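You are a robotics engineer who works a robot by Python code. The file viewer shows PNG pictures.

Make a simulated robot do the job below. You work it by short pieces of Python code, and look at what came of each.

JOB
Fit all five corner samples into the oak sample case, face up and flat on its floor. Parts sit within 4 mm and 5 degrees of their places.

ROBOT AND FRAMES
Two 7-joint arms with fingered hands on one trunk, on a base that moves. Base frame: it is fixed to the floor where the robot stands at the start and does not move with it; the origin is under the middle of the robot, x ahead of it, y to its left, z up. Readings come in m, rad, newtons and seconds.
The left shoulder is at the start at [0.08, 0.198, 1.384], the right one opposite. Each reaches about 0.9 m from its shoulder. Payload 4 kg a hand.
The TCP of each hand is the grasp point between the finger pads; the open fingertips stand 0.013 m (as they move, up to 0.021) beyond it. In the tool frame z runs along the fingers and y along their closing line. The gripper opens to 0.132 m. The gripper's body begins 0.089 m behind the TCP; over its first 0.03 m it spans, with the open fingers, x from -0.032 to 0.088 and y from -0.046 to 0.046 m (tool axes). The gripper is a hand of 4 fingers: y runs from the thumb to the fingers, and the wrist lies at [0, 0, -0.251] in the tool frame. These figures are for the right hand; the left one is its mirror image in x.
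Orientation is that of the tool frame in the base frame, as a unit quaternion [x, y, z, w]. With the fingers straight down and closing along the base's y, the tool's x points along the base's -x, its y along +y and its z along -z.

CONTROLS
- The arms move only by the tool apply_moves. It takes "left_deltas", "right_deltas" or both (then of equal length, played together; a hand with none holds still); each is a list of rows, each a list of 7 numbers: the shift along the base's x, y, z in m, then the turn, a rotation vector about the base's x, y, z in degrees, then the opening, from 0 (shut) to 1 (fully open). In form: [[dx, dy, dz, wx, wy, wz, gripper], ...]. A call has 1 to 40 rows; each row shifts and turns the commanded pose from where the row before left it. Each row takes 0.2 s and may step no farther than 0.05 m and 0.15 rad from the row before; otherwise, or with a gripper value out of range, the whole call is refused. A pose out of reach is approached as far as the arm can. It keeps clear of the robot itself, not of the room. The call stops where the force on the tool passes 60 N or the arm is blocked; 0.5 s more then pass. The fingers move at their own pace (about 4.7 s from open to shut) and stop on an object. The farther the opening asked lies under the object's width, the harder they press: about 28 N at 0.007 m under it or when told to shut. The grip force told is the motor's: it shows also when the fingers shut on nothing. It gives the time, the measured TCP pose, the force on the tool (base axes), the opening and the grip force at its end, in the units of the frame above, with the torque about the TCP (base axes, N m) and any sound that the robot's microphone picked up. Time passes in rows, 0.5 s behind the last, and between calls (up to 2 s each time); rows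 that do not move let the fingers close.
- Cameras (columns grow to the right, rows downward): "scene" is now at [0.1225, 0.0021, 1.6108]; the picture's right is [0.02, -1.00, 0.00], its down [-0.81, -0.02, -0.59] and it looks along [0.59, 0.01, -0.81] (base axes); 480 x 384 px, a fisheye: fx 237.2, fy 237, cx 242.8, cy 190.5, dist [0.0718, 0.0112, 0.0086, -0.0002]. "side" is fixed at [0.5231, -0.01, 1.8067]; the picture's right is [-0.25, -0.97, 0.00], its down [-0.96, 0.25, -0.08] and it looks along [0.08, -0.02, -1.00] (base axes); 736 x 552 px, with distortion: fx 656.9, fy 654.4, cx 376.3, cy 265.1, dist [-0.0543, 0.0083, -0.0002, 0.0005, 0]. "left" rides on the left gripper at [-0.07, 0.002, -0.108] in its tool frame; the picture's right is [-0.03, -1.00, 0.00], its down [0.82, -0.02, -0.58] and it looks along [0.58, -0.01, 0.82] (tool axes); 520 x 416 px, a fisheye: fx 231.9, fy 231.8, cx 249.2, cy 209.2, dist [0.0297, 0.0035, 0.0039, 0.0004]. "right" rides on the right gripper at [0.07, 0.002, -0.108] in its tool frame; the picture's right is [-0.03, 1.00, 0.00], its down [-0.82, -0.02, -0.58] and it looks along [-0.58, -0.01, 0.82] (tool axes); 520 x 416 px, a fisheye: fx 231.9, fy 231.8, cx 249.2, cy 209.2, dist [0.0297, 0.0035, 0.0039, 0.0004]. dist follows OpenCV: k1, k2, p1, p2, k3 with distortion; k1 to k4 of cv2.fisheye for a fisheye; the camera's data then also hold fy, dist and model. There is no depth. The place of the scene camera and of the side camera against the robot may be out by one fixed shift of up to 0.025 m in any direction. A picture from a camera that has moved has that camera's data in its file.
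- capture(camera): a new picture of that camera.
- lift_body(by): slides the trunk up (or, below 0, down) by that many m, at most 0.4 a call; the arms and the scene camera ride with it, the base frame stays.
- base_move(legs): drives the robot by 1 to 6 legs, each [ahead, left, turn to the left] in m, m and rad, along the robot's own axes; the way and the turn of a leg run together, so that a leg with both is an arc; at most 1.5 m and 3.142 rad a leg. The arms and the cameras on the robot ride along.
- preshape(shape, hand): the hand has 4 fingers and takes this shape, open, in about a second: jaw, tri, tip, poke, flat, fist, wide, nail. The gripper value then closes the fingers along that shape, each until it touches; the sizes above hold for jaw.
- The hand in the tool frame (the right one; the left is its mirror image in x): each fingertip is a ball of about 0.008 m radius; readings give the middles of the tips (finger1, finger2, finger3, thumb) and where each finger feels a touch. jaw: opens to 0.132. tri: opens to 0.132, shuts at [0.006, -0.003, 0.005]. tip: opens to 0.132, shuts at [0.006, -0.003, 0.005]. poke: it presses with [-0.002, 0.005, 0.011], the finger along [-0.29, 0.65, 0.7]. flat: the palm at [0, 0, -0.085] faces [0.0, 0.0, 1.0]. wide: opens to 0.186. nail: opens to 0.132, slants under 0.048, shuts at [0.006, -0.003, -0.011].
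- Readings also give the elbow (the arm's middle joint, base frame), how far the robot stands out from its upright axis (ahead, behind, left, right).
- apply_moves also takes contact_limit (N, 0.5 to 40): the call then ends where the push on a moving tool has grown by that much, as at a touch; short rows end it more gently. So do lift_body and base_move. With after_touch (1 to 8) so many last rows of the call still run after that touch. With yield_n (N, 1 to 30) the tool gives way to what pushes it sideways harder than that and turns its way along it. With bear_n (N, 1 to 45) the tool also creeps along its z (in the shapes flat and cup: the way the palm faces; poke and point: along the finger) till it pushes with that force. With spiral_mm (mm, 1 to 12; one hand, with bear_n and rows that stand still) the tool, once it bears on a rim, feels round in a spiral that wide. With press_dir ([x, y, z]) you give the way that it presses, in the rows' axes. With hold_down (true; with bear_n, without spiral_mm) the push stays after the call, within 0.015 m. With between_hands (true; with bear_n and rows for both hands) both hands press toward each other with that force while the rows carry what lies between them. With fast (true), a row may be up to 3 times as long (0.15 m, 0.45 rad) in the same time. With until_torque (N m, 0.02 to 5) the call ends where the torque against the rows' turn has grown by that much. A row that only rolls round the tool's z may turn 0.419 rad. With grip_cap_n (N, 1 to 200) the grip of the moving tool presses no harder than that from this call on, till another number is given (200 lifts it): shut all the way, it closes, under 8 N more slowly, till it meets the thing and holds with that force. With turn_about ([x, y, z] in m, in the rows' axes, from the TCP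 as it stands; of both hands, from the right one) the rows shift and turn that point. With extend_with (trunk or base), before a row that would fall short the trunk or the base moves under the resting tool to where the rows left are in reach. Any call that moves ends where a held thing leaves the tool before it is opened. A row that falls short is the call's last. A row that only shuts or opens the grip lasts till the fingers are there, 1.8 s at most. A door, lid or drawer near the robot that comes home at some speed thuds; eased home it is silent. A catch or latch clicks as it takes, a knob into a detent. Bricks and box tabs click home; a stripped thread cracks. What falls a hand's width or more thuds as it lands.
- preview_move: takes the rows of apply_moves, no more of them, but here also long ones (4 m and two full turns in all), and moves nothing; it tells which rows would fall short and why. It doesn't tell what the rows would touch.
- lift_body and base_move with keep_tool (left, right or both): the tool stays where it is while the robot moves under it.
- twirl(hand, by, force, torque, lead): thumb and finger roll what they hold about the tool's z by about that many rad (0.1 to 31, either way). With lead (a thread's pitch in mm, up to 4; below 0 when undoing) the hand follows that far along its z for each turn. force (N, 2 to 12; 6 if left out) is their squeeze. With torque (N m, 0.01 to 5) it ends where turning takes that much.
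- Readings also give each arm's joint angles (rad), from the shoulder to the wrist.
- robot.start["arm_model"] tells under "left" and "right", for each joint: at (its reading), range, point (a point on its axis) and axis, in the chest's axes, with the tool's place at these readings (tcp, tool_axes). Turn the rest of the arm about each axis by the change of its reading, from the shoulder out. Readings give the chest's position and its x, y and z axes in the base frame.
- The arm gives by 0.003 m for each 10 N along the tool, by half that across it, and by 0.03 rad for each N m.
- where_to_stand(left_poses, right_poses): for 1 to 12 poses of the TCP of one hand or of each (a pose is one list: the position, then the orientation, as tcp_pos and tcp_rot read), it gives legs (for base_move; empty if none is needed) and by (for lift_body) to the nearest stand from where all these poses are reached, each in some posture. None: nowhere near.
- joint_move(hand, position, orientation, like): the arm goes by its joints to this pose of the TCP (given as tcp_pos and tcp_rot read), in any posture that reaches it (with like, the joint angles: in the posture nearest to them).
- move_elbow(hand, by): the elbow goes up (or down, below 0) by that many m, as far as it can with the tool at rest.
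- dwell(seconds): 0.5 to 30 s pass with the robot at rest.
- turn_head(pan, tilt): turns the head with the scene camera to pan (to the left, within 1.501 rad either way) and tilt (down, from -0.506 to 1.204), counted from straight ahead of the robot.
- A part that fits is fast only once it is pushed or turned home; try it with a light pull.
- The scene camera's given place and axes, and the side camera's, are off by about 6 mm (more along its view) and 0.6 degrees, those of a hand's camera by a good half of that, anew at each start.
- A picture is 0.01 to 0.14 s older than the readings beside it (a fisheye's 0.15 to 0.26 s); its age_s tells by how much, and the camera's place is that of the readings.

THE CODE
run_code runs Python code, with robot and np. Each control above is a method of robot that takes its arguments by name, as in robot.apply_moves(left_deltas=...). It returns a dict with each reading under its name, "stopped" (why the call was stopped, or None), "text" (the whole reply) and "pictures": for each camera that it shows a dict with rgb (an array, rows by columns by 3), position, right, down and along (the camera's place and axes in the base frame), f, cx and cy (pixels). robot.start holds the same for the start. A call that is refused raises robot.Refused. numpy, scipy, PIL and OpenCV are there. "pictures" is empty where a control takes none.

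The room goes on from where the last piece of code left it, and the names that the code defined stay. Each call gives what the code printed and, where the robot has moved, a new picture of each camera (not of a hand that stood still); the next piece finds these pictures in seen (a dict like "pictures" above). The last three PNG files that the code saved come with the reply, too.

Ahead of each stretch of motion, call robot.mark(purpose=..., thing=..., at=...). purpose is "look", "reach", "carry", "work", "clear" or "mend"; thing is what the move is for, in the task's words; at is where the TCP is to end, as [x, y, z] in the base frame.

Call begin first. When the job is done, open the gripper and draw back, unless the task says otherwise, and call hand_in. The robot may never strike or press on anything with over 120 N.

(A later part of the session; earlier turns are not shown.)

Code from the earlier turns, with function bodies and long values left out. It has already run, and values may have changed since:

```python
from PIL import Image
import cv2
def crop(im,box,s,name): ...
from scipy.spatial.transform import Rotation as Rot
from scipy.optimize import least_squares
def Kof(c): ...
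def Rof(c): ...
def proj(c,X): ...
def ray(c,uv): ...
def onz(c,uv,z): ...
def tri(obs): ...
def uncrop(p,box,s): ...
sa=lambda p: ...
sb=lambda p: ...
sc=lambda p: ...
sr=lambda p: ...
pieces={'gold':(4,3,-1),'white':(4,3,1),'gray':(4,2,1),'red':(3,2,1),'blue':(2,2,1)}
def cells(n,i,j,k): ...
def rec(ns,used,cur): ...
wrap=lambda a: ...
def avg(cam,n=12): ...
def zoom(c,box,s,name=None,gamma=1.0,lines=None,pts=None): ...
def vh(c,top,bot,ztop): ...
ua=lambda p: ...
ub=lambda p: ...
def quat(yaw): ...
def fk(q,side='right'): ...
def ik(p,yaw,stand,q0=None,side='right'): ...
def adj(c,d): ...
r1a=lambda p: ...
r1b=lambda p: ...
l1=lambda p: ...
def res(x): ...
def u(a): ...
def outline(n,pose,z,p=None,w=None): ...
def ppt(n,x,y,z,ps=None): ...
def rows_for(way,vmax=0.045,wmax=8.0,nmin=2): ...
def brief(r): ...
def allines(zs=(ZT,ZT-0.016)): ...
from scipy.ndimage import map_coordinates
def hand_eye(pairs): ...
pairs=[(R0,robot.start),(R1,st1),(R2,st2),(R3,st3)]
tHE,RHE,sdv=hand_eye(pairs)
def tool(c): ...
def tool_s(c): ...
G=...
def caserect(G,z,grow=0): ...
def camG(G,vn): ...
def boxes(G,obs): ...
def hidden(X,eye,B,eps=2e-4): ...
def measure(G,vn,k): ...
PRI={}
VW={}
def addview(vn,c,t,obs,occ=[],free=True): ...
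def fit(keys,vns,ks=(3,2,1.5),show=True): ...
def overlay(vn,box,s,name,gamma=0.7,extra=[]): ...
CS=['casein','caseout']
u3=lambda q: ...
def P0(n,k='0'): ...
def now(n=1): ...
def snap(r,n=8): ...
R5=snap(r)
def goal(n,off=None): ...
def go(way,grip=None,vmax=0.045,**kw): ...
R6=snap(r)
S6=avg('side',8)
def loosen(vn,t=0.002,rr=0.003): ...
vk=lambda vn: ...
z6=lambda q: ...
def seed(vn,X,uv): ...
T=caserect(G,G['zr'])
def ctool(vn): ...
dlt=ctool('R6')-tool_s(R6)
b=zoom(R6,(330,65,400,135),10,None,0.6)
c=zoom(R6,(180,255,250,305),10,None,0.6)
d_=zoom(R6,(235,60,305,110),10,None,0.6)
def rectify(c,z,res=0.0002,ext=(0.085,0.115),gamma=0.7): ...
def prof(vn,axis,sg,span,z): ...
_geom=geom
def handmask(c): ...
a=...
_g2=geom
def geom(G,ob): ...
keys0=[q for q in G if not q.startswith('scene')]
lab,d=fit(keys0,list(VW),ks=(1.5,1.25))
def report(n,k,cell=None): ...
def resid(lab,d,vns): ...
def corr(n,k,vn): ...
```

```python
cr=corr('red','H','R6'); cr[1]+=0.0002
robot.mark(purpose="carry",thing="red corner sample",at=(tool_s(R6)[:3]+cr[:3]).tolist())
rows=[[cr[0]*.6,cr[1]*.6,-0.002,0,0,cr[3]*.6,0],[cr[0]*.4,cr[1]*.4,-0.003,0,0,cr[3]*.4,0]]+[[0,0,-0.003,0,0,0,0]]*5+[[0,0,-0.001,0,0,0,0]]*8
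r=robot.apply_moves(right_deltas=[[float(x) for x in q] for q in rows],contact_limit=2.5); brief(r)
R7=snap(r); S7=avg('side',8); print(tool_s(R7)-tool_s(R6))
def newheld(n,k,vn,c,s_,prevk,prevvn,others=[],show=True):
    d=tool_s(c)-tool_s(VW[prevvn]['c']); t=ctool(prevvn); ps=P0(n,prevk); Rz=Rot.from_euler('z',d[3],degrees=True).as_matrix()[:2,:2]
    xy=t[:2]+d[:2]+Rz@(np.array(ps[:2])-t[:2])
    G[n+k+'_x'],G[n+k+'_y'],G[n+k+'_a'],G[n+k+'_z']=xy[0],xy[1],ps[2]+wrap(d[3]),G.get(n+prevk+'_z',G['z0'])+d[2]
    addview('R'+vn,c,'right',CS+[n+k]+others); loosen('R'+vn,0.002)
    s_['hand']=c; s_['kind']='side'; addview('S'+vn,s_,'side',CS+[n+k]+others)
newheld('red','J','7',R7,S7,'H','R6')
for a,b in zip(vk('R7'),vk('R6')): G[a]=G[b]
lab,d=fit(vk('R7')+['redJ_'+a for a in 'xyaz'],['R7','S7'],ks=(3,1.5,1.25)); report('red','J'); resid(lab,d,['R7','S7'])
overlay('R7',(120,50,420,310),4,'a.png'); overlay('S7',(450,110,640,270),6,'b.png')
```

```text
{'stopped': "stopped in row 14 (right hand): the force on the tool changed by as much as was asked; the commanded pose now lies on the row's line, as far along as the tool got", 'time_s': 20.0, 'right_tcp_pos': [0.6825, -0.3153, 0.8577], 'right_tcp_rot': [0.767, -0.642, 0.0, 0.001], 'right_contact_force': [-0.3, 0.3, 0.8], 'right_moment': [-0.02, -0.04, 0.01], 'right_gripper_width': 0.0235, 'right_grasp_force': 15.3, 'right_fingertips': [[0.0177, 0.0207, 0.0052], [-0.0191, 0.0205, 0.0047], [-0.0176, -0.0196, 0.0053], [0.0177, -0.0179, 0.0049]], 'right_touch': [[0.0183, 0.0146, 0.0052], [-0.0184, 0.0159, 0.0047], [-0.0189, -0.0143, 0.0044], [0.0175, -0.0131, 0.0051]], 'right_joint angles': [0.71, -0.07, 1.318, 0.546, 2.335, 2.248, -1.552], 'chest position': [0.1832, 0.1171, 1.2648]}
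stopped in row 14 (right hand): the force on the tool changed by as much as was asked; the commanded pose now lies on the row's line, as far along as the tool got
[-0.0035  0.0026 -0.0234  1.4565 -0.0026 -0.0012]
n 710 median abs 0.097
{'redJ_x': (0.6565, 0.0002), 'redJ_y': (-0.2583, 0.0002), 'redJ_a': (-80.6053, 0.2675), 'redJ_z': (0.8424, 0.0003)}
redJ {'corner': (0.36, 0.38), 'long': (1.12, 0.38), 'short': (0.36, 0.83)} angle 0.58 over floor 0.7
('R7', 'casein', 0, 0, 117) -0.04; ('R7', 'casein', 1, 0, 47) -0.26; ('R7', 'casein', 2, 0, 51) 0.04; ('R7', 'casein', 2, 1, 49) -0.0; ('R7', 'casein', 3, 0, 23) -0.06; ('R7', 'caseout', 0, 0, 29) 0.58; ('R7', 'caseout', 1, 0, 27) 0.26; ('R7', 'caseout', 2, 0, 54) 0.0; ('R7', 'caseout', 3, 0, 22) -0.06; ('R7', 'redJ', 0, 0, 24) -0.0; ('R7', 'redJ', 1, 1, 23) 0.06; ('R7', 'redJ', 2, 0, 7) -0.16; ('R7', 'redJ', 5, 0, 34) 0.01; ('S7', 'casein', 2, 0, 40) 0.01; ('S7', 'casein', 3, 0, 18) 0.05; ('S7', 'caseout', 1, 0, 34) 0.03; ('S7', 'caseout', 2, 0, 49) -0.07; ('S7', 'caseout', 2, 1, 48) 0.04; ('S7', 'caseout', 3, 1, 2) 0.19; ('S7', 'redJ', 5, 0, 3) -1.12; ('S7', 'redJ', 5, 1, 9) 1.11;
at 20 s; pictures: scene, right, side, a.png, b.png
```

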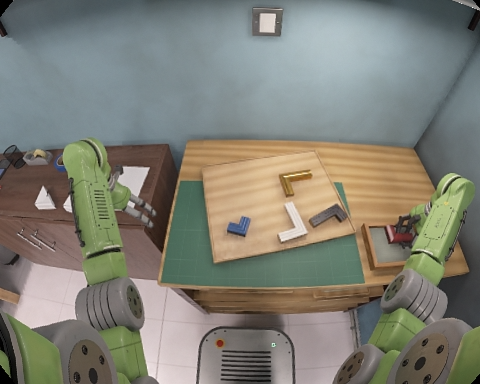

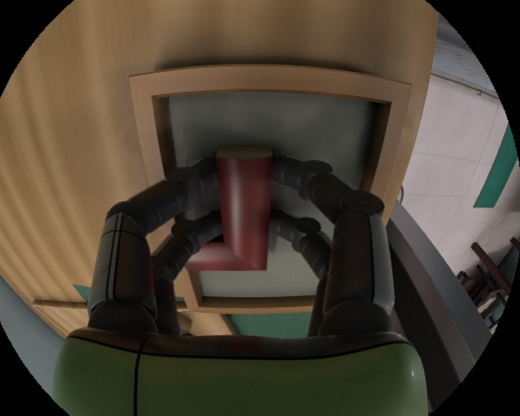

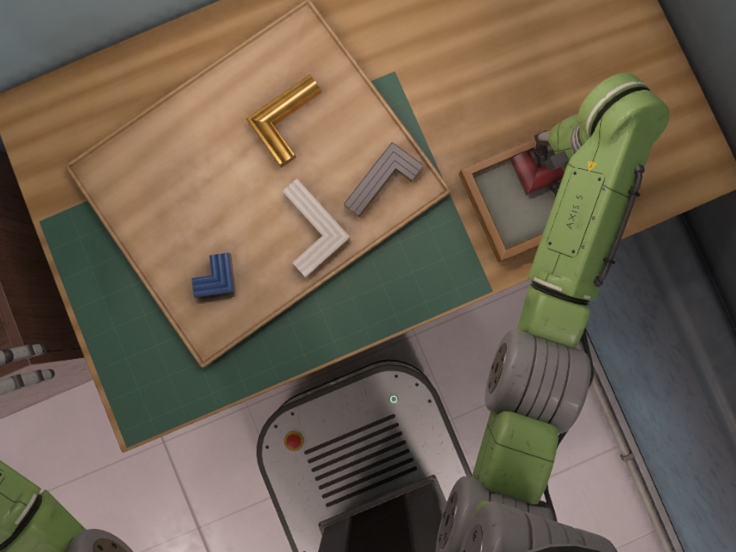

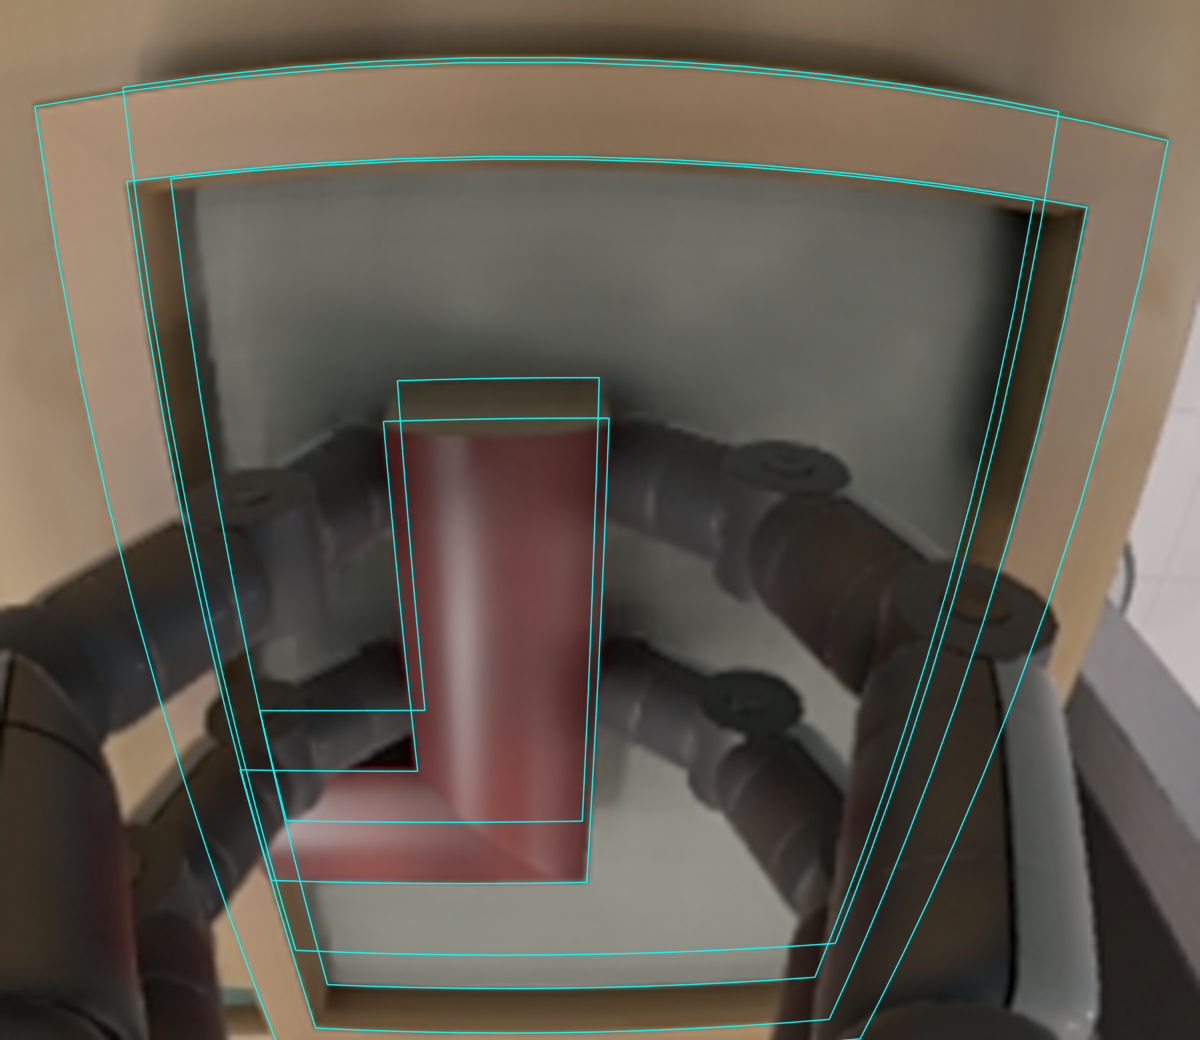

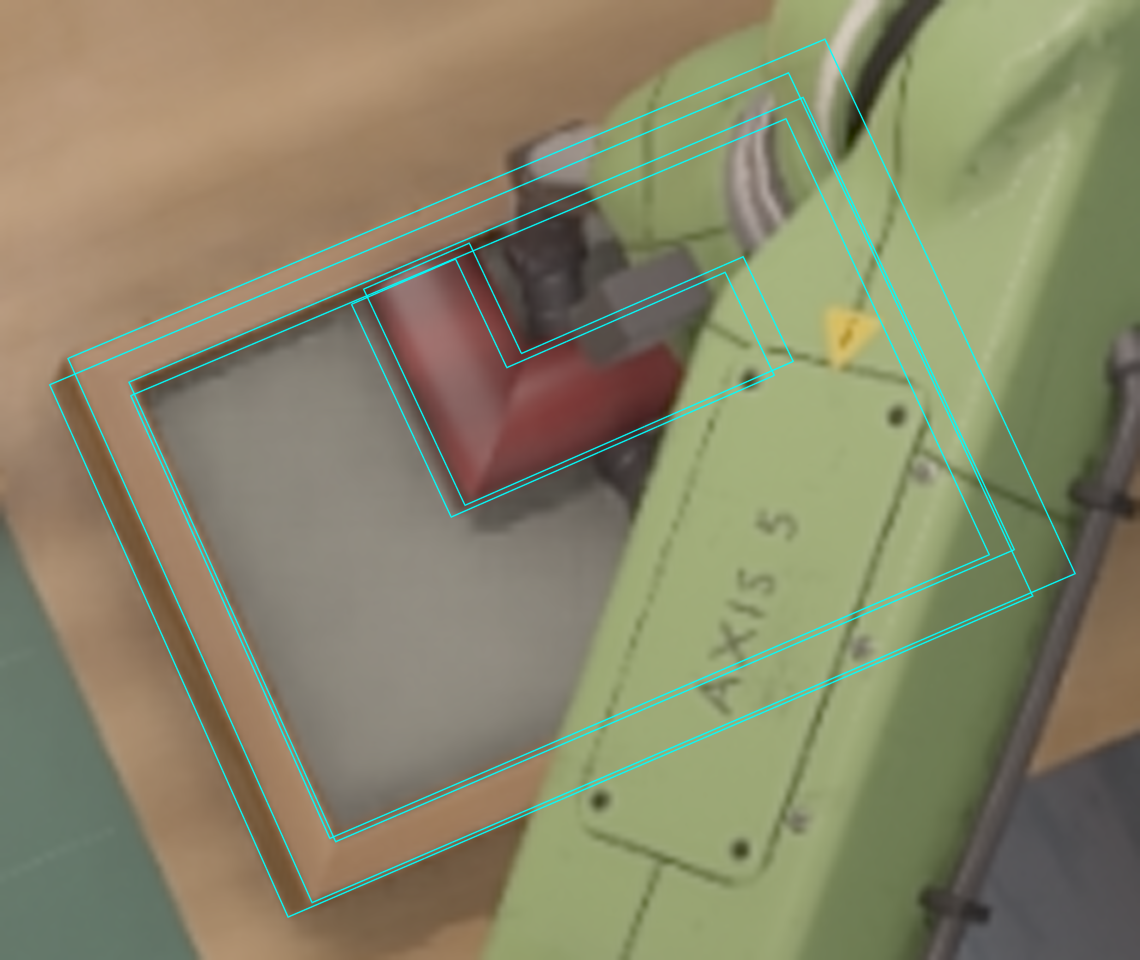

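```python
dd=-0.0006*u(G['ca'])
r=robot.apply_moves(right_deltas=[[float(dd[0]),float(dd[1]),0,0,0,-0.4,0]]); 
c=snap(r,1); print(tool_s(c)-tool_s(R7))
robot.mark(purpose="clear",thing="red corner sample",at=(tool_s(c)[:3]+[0,0,0.05]).tolist())
r=robot.apply_moves(right_deltas=[[0,0,0,0,0,0,0.3]]); brief(r)
R8=snap(r); S8=avg('side',8); print(tool_s(R8)-tool_s(R7))
newheld('red','F','8',R8,S8,'J','R7'); del G['redF_z']
for a,b in zip(vk('R8'),vk('R7')): G[a]=G[b]
lab,d=fit(vk('R8')+['redF_'+a for a in 'xya'],['R8','S8'],ks=(3,1.5,1.25)); report('red','F')
overlay('R8',(120,50,420,310),4,'a.png')
for nm,p,y in [('long',ppt('gold',0.061,G['w']/2,0.843,P0('gold')),P0('gold')[2]+180),('short',ppt('gold',G['w']/2,0.060,0.843,P0('gold')),P0('gold')[2]+90)]:
    print(nm,p,y,robot.where_to_stand(right_poses=[list(p)+list(quat(y)),list(p+[0,0,0.05])+list(quat(y))])['text'])
```

```text
[ 0.0002 -0.0004 -0.0008 -0.3957  0.0003 -0.    ]
{'stopped': None, 'time_s': 21.6, 'left_mean force': [-0.08, 0.3, -0.11], 'right_tcp_pos': [0.6823, -0.3152, 0.8579], 'right_tcp_rot': [0.765, -0.645, -0.001, 0.001], 'right_contact_force': [0.1, 0.5, -0.1], 'right_mean force': [-0.02, 0.1, 0.35], 'right_moment': [0.0, 0.02, 0.02], 'right_gripper_width': 0.0402, 'right_grasp_force': 0.0, 'right_fingertips': [[0.0179, 0.0279, 0.0047], [-0.0179, 0.028, 0.0056], [-0.0178, -0.0268, 0.0045], [0.0178, -0.0279, 0.0053]], 'right_joint angles': [0.71, -0.068, 1.316, 0.546, 2.334, 2.25, -1.545], 'chest position': [0.1832, 0.1171, 1.2648]}
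head pan, tilt: [0.024, 0.944]
[ 0.0001 -0.0003 -0.0008 -0.3917  0.0002  0.0006]
n 851 median abs 0.144
{'redF_x': (0.6566, 0.0002), 'redF_y': (-0.2575, 0.0002), 'redF_a': (-80.9782, 0.1765)}
redF {'corner': (0.42, 1.07), 'long': (0.69, 1.07), 'short': (0.42, 1.23)} angle 0.21 over floor 0.0
long [0.8858 0.0572 0.843 ] 111.17593177599319 legs: [[0.0, 0.0, 0.524]]
by: -0.1
short [0.8264 0.0842 0.843 ] 21.17593177599319 legs: [[0.0, 0.0, 0.262]]
by: -0.1
at 22 s; pictures: scene, right, side, a.png
```

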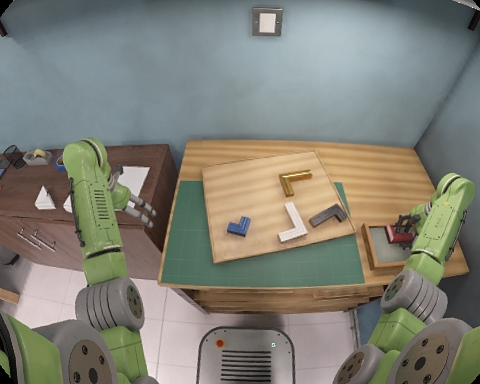

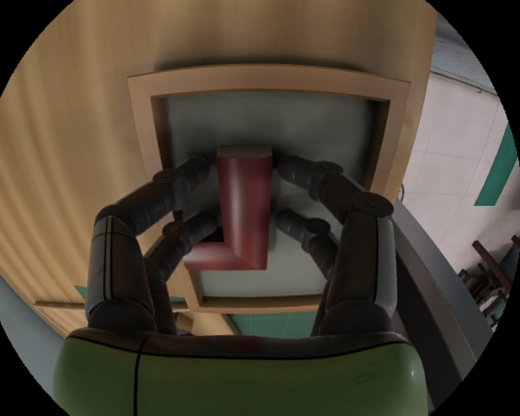

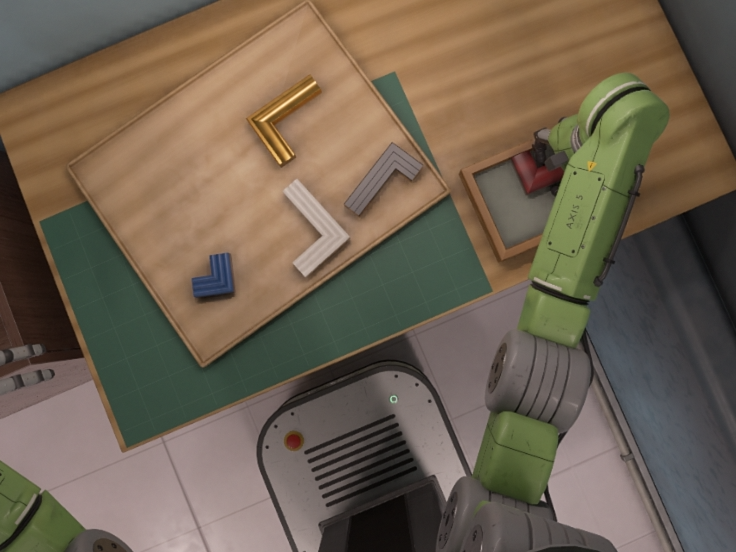

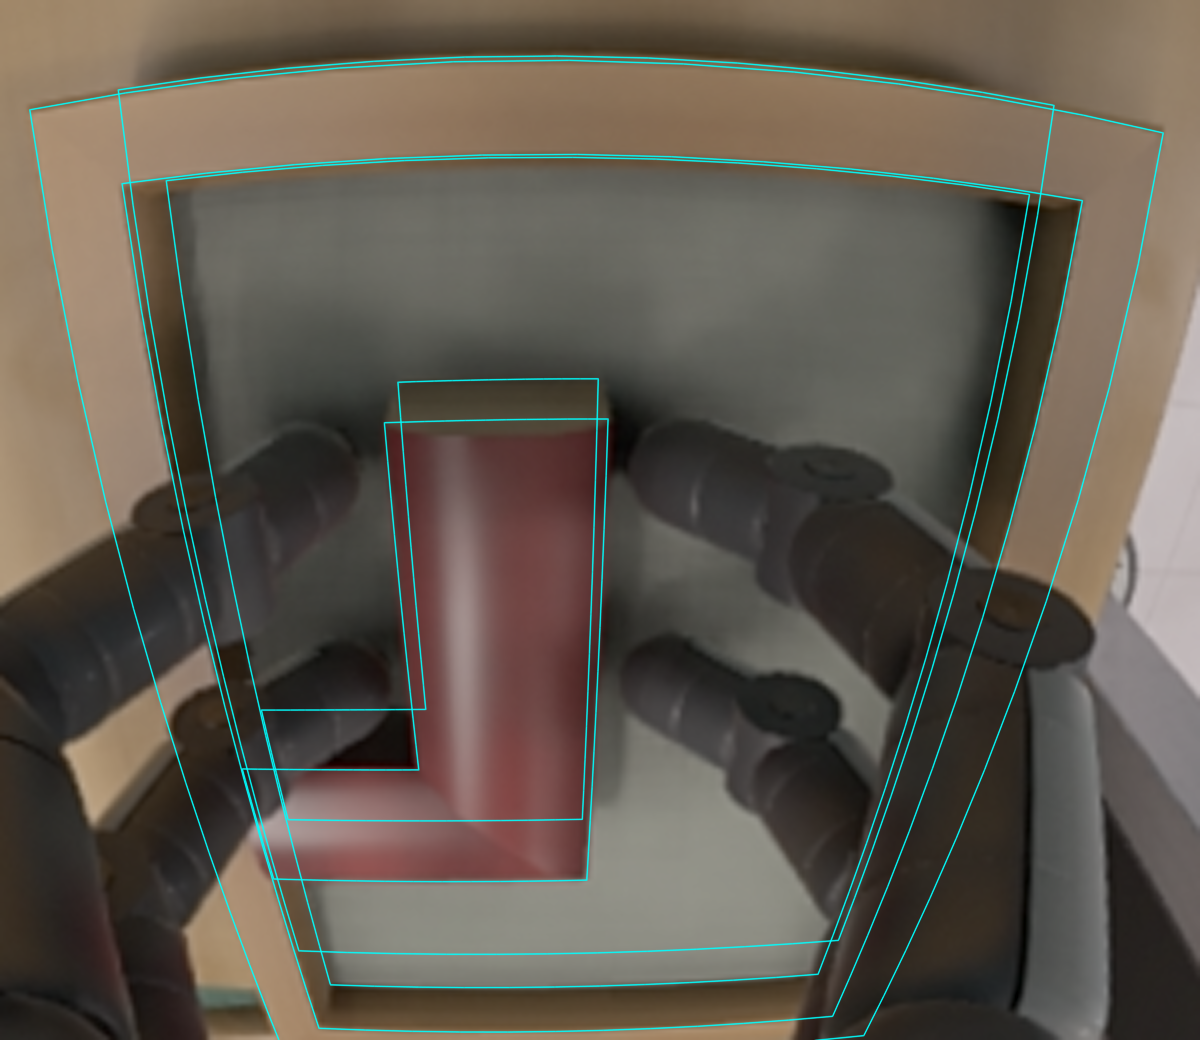

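```python
cur=tool_s(R8)
for nm,p,y in [('long',ppt('gold',0.089,G['w']/2,G['z0']+0.020,P0('gold')),P0('gold')[2]+180),('short',ppt('gold',G['w']/2,0.060,0.846,P0('gold')),P0('gold')[2]+90)]:
    way=[[*cur[:4],0.3],[cur[0]+0.002,cur[1]+0.003,0.90,cur[3],0.3],[0.78,-0.14,0.92,(cur[3]+y)/2,0.36],[p[0],p[1],p[2]+0.035,y,0.36],[*p,y,0.36]]
    print(nm,p,y,robot.preview_move(right_deltas=rows_for(way))['text'][:400]); print(ik(p,y,(0.1828,0.118,8.26,1.265)),ik(p,y,(0.1828,0.118,8.26,1.22)))
```

```text
long [0.8959 0.0311 0.846 ] 111.17593177599319 every row is in reach
right fingertips at the last pose, as now bent (base frame): [[0.878, 0.003, 0.841], [0.865, 0.037, 0.841], [0.916, 0.057, 0.841], [0.93, 0.024, 0.841]]
(array([-0.0148,  1.0148,  0.11  ,  0.4332,  2.5342,  1.8943, -0.8181]), np.float64(0.0008054602950973819)) (array([-0.0148,  0.9587,  0.2451,  0.4834,  2.4345,  2.0826, -0.9178]), np.float64(0.000527766601975526))
short [0.8264 0.0842 0.846 ] 21.17593177599319 every row is in reach
right fingertips at the last pose, as now bent (base frame): [[0.801, 0.103, 0.841], [0.835, 0.116, 0.841], [0.854, 0.064, 0.841], [0.821, 0.051, 0.841]]
(array([-0.1286,  0.5354,  0.5557,  0.6675,  2.3687,  2.1942,  0.701 ]), np.float64(0.00023317038666154416)) (array([-0.1286,  0.5408,  0.6295,  0.691 ,  2.2531,  2.3699,  0.5854]), np.float64(0.00020874952263161213))
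at 22 s; pictures: scene, side
```

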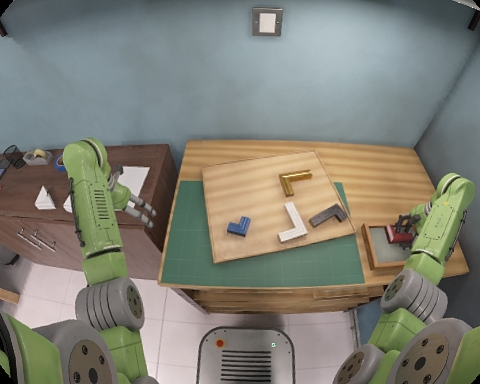

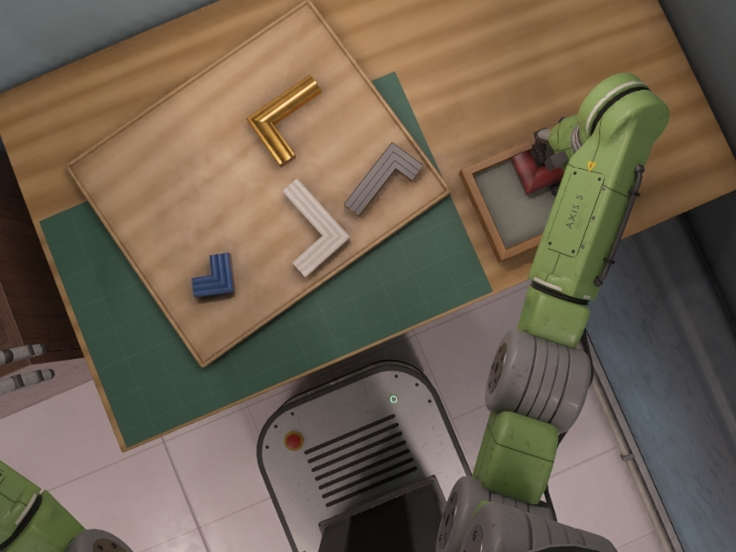

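```python
p=ppt('gold',0.089,G['w']/2,G['z0']+0.020,P0('gold')); y=P0('gold')[2]+180
robot.mark(purpose="reach",thing="gold corner sample",at=p.tolist())
way=[[*cur[:4],0.3],[cur[0],cur[1],0.895,cur[3],0.3],[0.78,-0.14,0.915,(cur[3]+y)/2,0.34],[p[0],p[1],p[2]+0.028,y,0.34]]
r=go(way); R9=snap(r); S9=avg('side',10); C9=avg('scene',10); print(tool_s(R9))
addview('R9',R9,'right',['gold0','white0','gray0','blue0']); loosen('R9',0.002)
addview('S9',S9,'side',CS+['redF'])
fit(vk('R9'),['R9'],ks=(6,3,1.5),show=False); print(ctool('R9')-tool_s(R9))
overlay('R9',(100,20,480,300),4,'a.png'); overlay('S9',(450,110,640,270),7,'b.png')
def grid_im(c,z,name):
    im=rectify(c,z); 
    for n in pieces:
        X=outline(n,goal(n,(0,0)),0,G['p'],G['w'])-[G['cx'],G['cy'],0]; uv=np.c_[(0.115-X@u(G['ca']+90))/0.0002,(0.085-X@u(G['ca']))/0.0002]
        cv2.polylines(im,[np.round(uv).astype(np.int32)],False,(0,255,255),1)
    Image.fromarray(im).save(name)
grid_im(camG(G,'S9'),G['zf']+0.0165,'c.png')
```

```text
15 rows
{'stopped': None, 'time_s': 25.7, 'right_tcp_pos': [0.8954, 0.0287, 0.8719], 'right_tcp_rot': [0.823, -0.568, -0.001, -0.001], 'right_contact_force': [-0.4, 1.0, 0.1], 'right_moment': [-0.01, 0.02, 0.02], 'right_gripper_width': 0.0432, 'right_grasp_force': 0.0, 'right_fingertips': [[0.018, 0.0295, 0.0048], [-0.0176, 0.0291, 0.0056], [-0.018, -0.0303, 0.0053], [0.0187, -0.03, 0.0047]], 'right_joint angles': [-0.01, 0.93, 0.346, 0.339, 2.499, 1.969, -0.855], 'chest position': [0.1851, 0.1188, 1.2646]}
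head pan, tilt: [0.024, 0.944]
[  0.8947   0.0296   0.873  110.939    0.0004   0.0011]
[ 0.0022 -0.      0.0003 -0.0529  0.0015  0.0029]
at 26 s; pictures: scene, right, side, a.png, b.png, c.png
```

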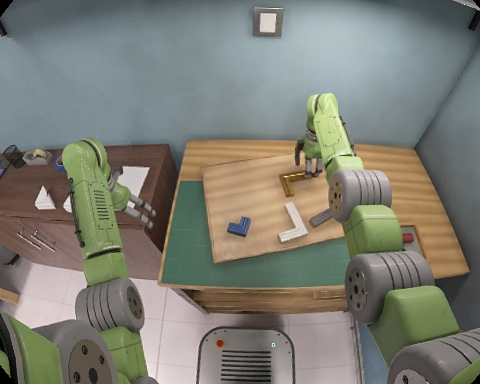

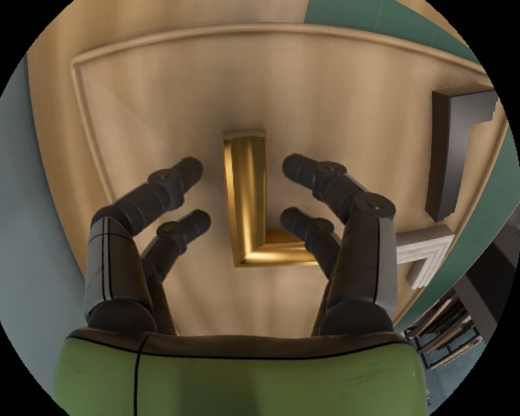

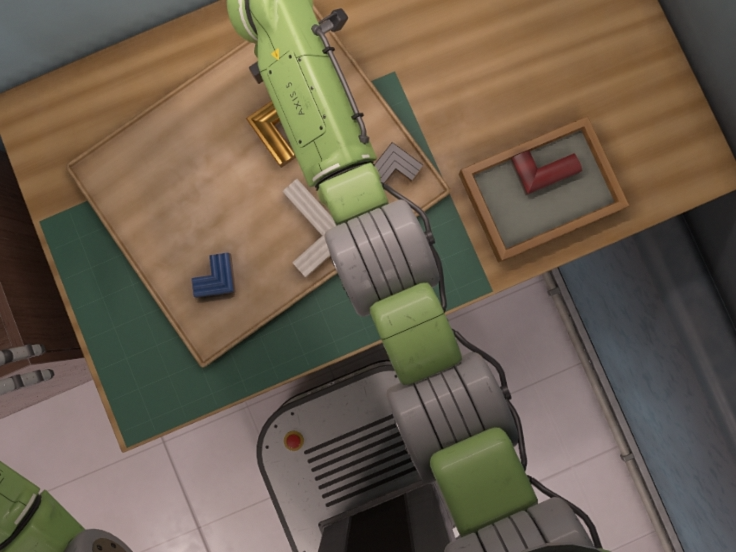

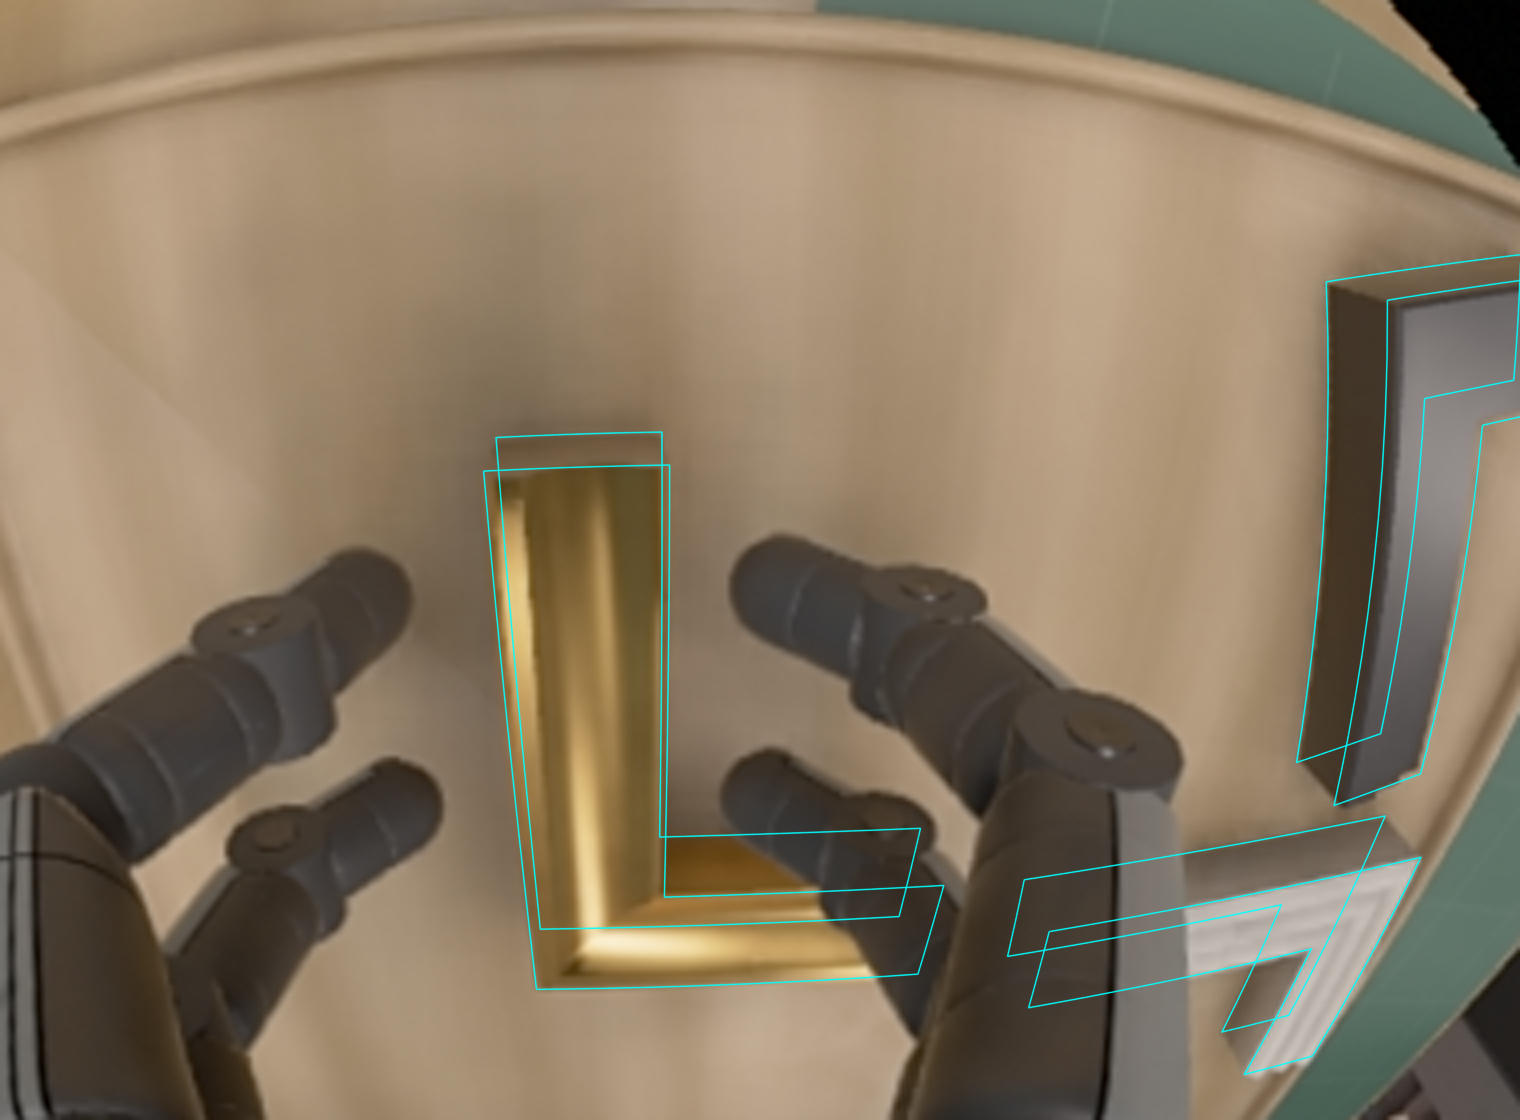

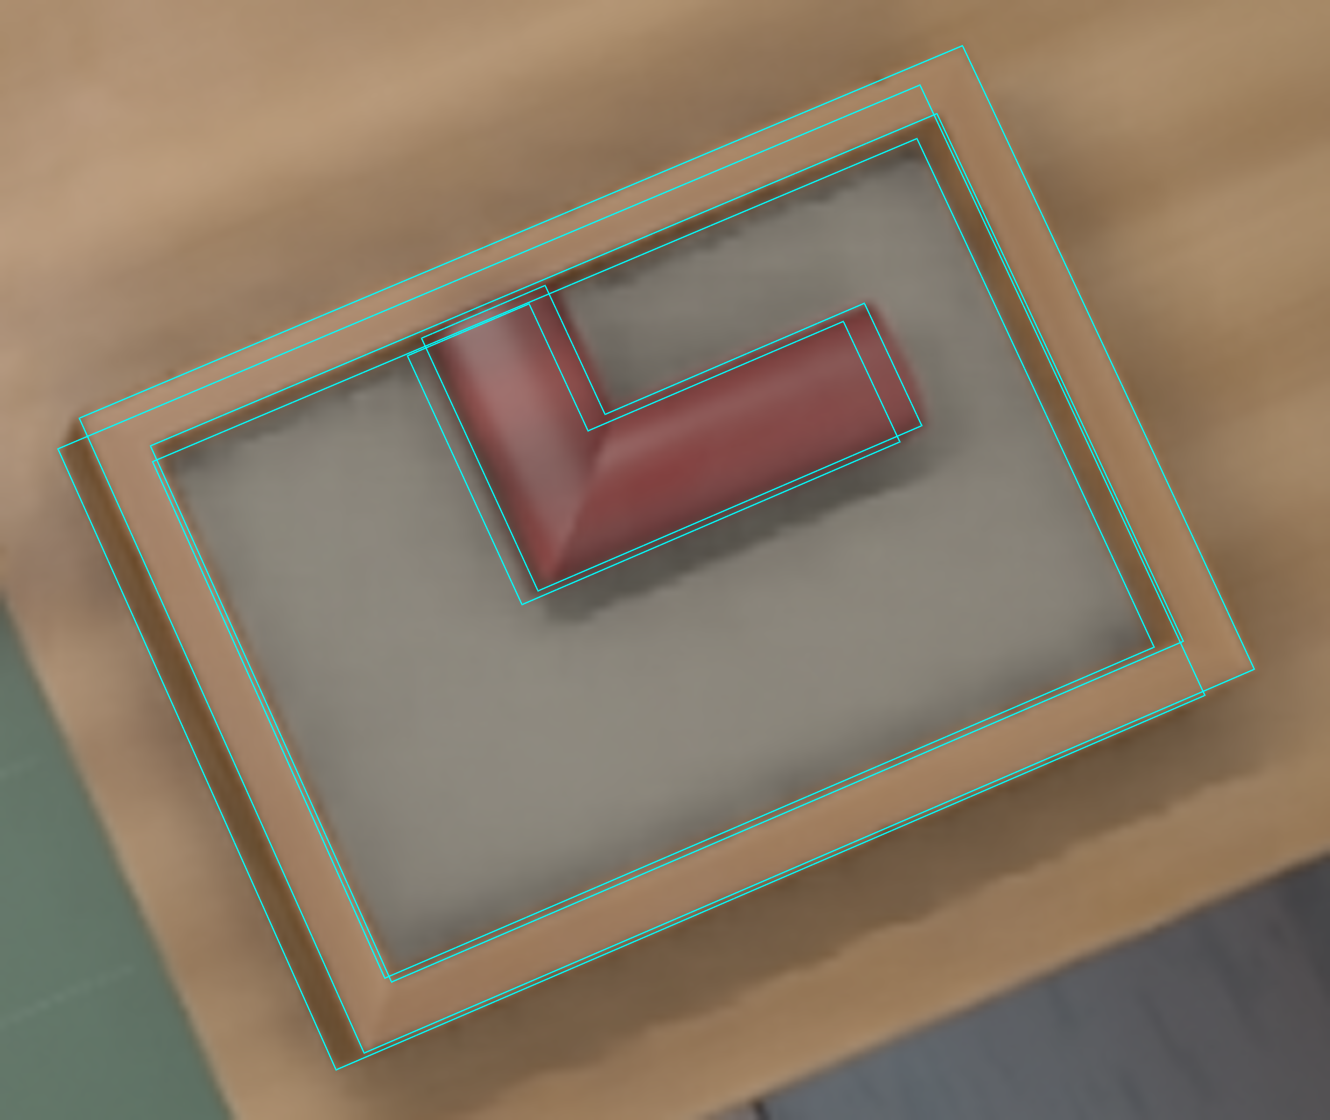

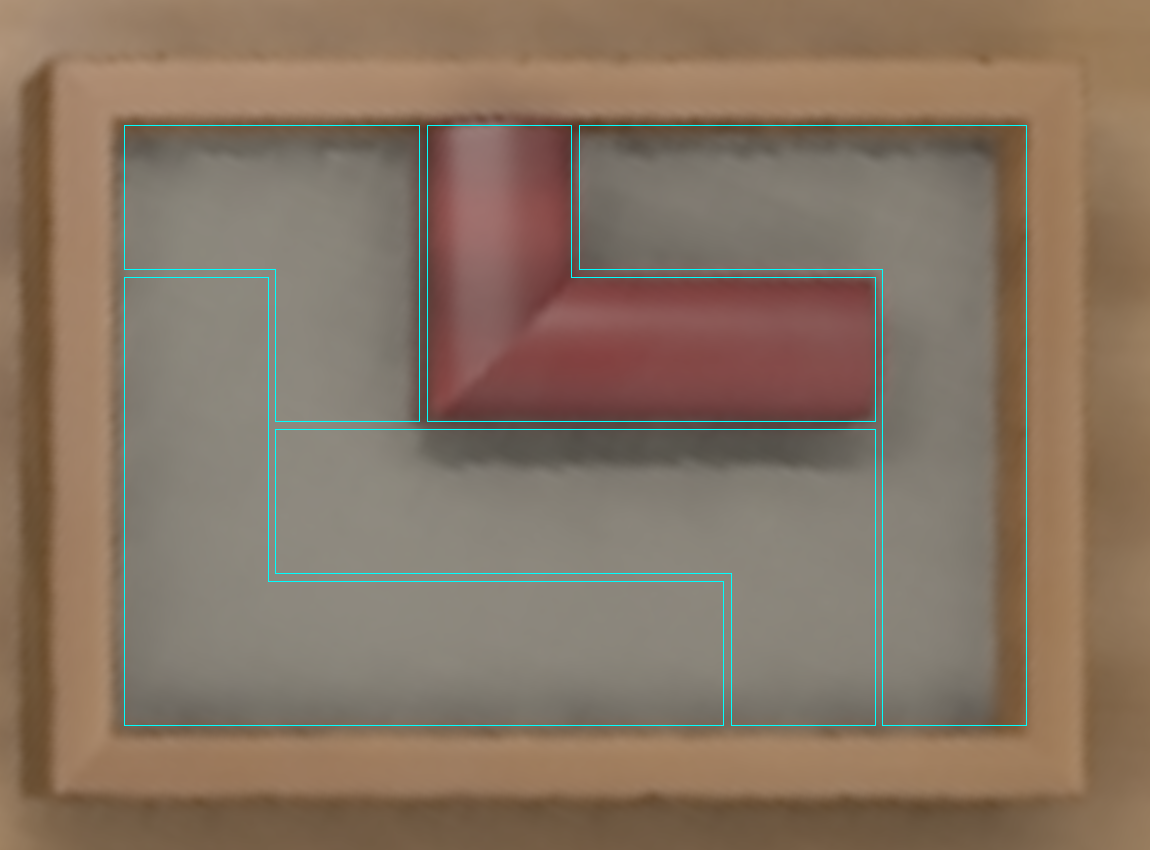

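```python
G['h_gray']=0.020; G['redF_y']-=0.001
vns=['S0','R0','R1','R2','R3','R4','R6','R7','R9','S9']
for vn,k in[('R6','redH'),('R7','redJ')]: VW[vn]['obs']=CS[:]; VW[vn]['occ']=[k]
base=['p','w','z0','cx','cy','ca','ci','cj','ct','zr','zf','ztab']+['h_'+n for n in pieces]+[n+'0_'+a for n in pieces for a in 'xya']+[t+str(i) for t in('side','right') for i in range(6)]
def allkeys(vns,extra=[]): return base+extra+[q for vn in vns if vn+'_0' in G for q in vk(vn)]
lab,d=fit(allkeys(vns,['redF_x','redF_y','redF_a']),vns,ks=(2,1.5,1.25)); report('red','F'); resid(lab,d,['R9'])
for vn in vns:
    if vn+'_0' in G: print(vn,ctool(vn)-tool_s(VW[vn]['c']))
p=ppt('gold',0.089,G['w']/2,G['z0']+0.020,P0('gold')); y=P0('gold')[2]+180
print(np.r_[p,y]-ctool('R9')[:4]); print(hand_eye(pairs)[0],tHE)
Image.fromarray(np.hstack([zoom(R9,(205,115,285,185),10,None,0.7),overlay('R9',(205,115,285,185),10,None)])).save('a.png')
```

```text
n 4770 median abs 0.126
{'p': (0.0303, 0.0001), 'w': (0.0286, 0.0001), 'z0': (0.8262, 0.0012), 'cx': (0.6595, 0.001), 'cy': (-0.2876, 0.001), 'ca': (8.7845, 0.1261), 'ci': (0.1245, 0.0003), 'cj': (0.1841, 0.0005), 'ct': (0.0112, 0.0001), 'zr': (0.8554, 0.0012), 'zf': (0.8435, 0.0013), 'ztab': (0.8237, 0.0014), 'h_gold': (0.0193, 0.0002), 'h_white': (0.0184, 0.0002), 'h_gray': (0.0216, 0.0002), 'h_red': (0.0157, 0.0003), 'h_blue': (0.0193, 0.0005), 'gold0_x': (0.8765, 0.0009), 'gold0_y': (0.1186, 0.0008), 'gold0_a': (-68.6217, 0.161), 'white0_x': (0.6616, 0.0007), 'white0_y': (0.01, 0.0007), 'white0_a': (27.6052, 0.195), 'gray0_x': (0.7851, 0.0009), 'gray0_y': (-0.0863, 0.0008), 'gray0_a': (128.1231, 0.2131), 'red0_x': (0.7783, 0.0008), 'red0_y': (0.2909, 0.0008), 'red0_a': (-138.3235, 0.1845), 'blue0_x': (0.626, 0.0007), 'blue0_y': (0.1974, 0.0007), 'blue0_a':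 (-6.5789, 0.1878), 'side0': (-0.007, 0.0032), 'side1': (-0.0096, 0.0034), 'side2': (-0.0031, 0.002), 'side3': (0.0018, 0.0035), 'side4': (-0.0075, 0.0031), 'side5': (-0.0015, 0.002), 'right0': (0.0032, 0.0004), 'right1': (0.0003, 0.0004), 'right2': (-0.0028, 0.0011), 'right3': (0.0001, 0.0014), 'right4': (0.0003, 0.0017), 'right5': (0.001, 0.002), 'redF_x': (0.6568, 0.0013), 'redF_y': (-0.2597, 0.0011), 'redF_a': (-81.4963, 0.7465)}
redF {'corner': (0.66, -1.51), 'long': (0.29, -1.51), 'short': (0.66, -1.73)} angle -0.28 over floor 0.0
('R9', 'gold0', 0, 0, 39) -0.5; ('R9', 'gold0', 1, 0, 17) 0.15; ('R9', 'gold0', 1, 1, 18) -0.15; ('R9', 'gold0', 2, 0, 48) -0.32; ('R9', 'gold0', 3, 0, 9) 0.32; ('R9', 'gold0', 3, 1, 5) 0.06; ('R9', 'gold0', 5, 0, 31) 0.09; ('R9', 'white0', 0, 0, 19) -0.0; ('R9', 'white0', 0, 1, 15) -0.04; ('R9', 'white0', 5, 0, 24) 0.02; ('R9', 'gray0', 0, 0, 64) 0.13; ('R9', 'gray0', 0, 1, 60) -0.11; ('R9', 'gray0', 1, 0, 3) 1.15; ('R9', 'gray0', 5, 0, 5) 1.29; ('R9', 'gray0', 5, 1, 23) 0.03; 
R0 [0.0011 0.0008 0.0003 0.1176 0.0012 0.001 ]
R1 [-0.0016 -0.0005  0.     -0.0451 -0.0008 -0.0004]
R2 [ 0.0001  0.0013 -0.0003  0.0023 -0.0002 -0.    ]
R3 [ 0.      0.0003 -0.0006  0.0583 -0.0011 -0.0002]
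R4 [-0.0004 -0.0013  0.0002  0.0331 -0.0021 -0.0002]
R6 [-0.     -0.0007  0.0004 -0.0095 -0.0004  0.0006]
R7 [ 0.0009 -0.0005  0.0006  0.0034  0.0009  0.0008]
R9 [ 0.0009 -0.0003 -0.     -0.1876  0.0015  0.0011]
[ 0.      0.0012 -0.0268  0.627 ]
[ 0.071   0.0027 -0.109 ] [ 0.0715  0.0015 -0.1092]
at 26 s; pictures: a.png
```

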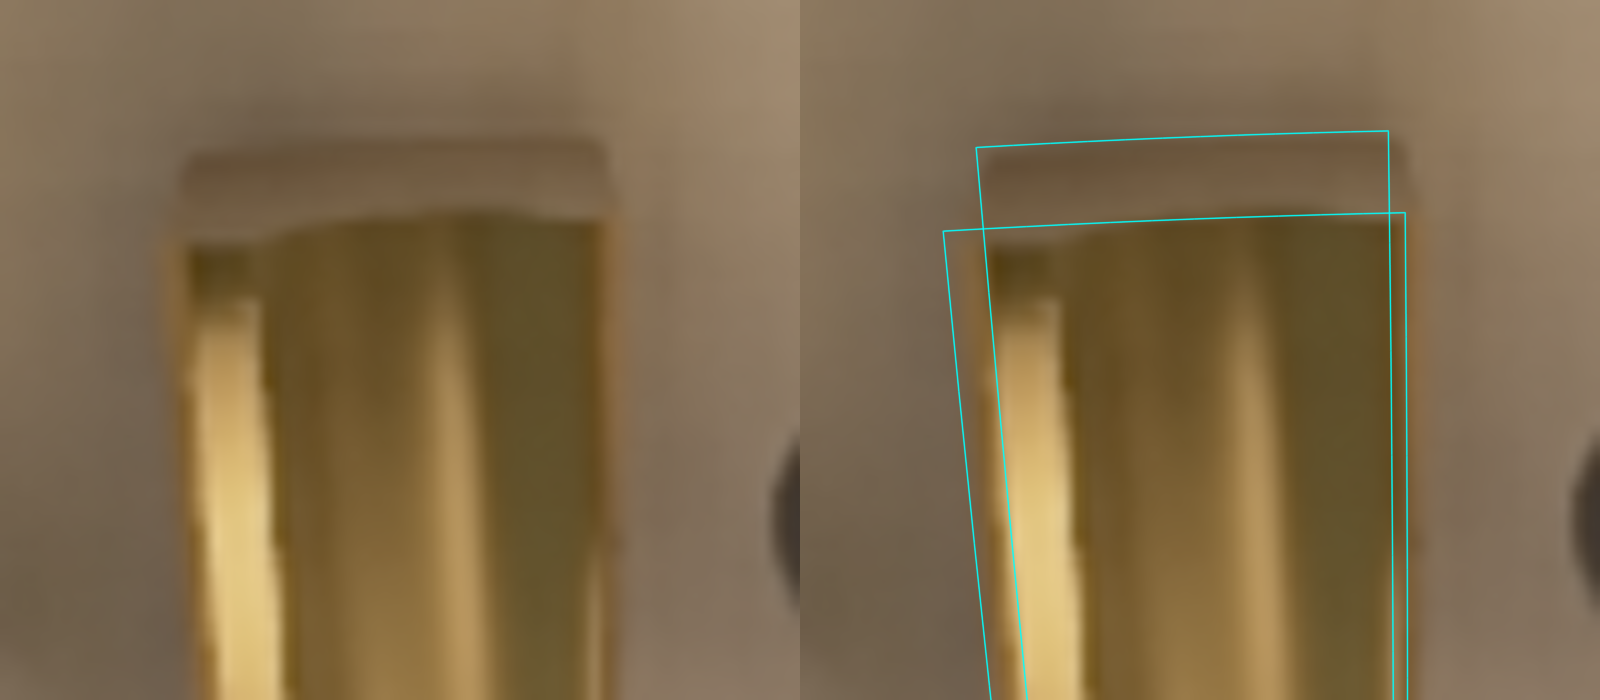

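```python
def descend_grip(dv,g0,cap=15):
    R_=rows_for([[0,0,0,0,g0],[dv[0],dv[1],dv[2]*0.5,dv[3],g0],[*dv,g0]],vmax=0.012)
    R_+=[[0,0,0,0,0,0,0.0]]*2
    r=robot.apply_moves(right_deltas=R_,grip_cap_n=cap); brief(r); return r
dv=np.r_[p,y]-ctool('R9')[:4]; dv[2]+=0.0008; dv[0]-=0.0005; dv[3]-=0.3
r=descend_grip(dv,0.33); R10=snap(r); print(tool_s(R10))
for a,v in zip('xya',P0('gold')): G['goldG_'+a]=v
addview('R10',R10,'right',['goldG','white0','gray0']); loosen('R10',0.002)
for a,b in zip(vk('R10'),vk('R9')): G[a]=G[b]
fit(vk('R10')+['goldG_x','goldG_y','goldG_a'],['R10'],ks=(3,1.5)); print(ctool('R10')[2]-G['z0'])
Image.fromarray(np.hstack([zoom(R10,(195,130,335,320),5,None,0.7),overlay('R10',(195,130,335,320),5,None)])).save('a.png')
```

```text
{'stopped': None, 'time_s': 28.3, 'left_mean force': [-0.3, -0.03, 0.21], 'right_tcp_pos': [0.8958, 0.0296, 0.8466], 'right_tcp_rot': [0.826, -0.564, -0.001, 0.0], 'right_contact_force': [-0.8, -0.1, 0.6], 'right_mean force': [-0.25, 0.41, -0.31], 'right_moment': [0.0, -0.03, -0.01], 'right_gripper_width': 0.0252, 'right_grasp_force': 15.2, 'right_fingertips': [[0.0182, 0.0194, 0.0052], [-0.0184, 0.0189, 0.0046], [-0.018, -0.0205, 0.0057], [0.018, -0.0189, 0.0055]], 'right_touch': [[0.0189, 0.0142, 0.0051], [-0.0183, 0.0136, 0.0051], [-0.0184, -0.0145, 0.0048], [0.0183, -0.0135, 0.0057]], 'right_joint angles': [-0.012, 0.977, 0.229, 0.34, 2.546, 1.873, -0.813], 'chest position': [0.1851, 0.1188, 1.2646]}
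head pan, tilt: [0.024, 0.944]
[  0.895    0.0317   0.8473 111.2606   0.0011   0.0002]
n 358 median abs 0.176
{'goldG_x': (0.8774, 0.0006), 'goldG_y': (0.1186, 0.0005), 'goldG_a': (-69.0679, 0.2695)}
0.02025601803916166
at 28 s; pictures: scene, right, side, a.png
```

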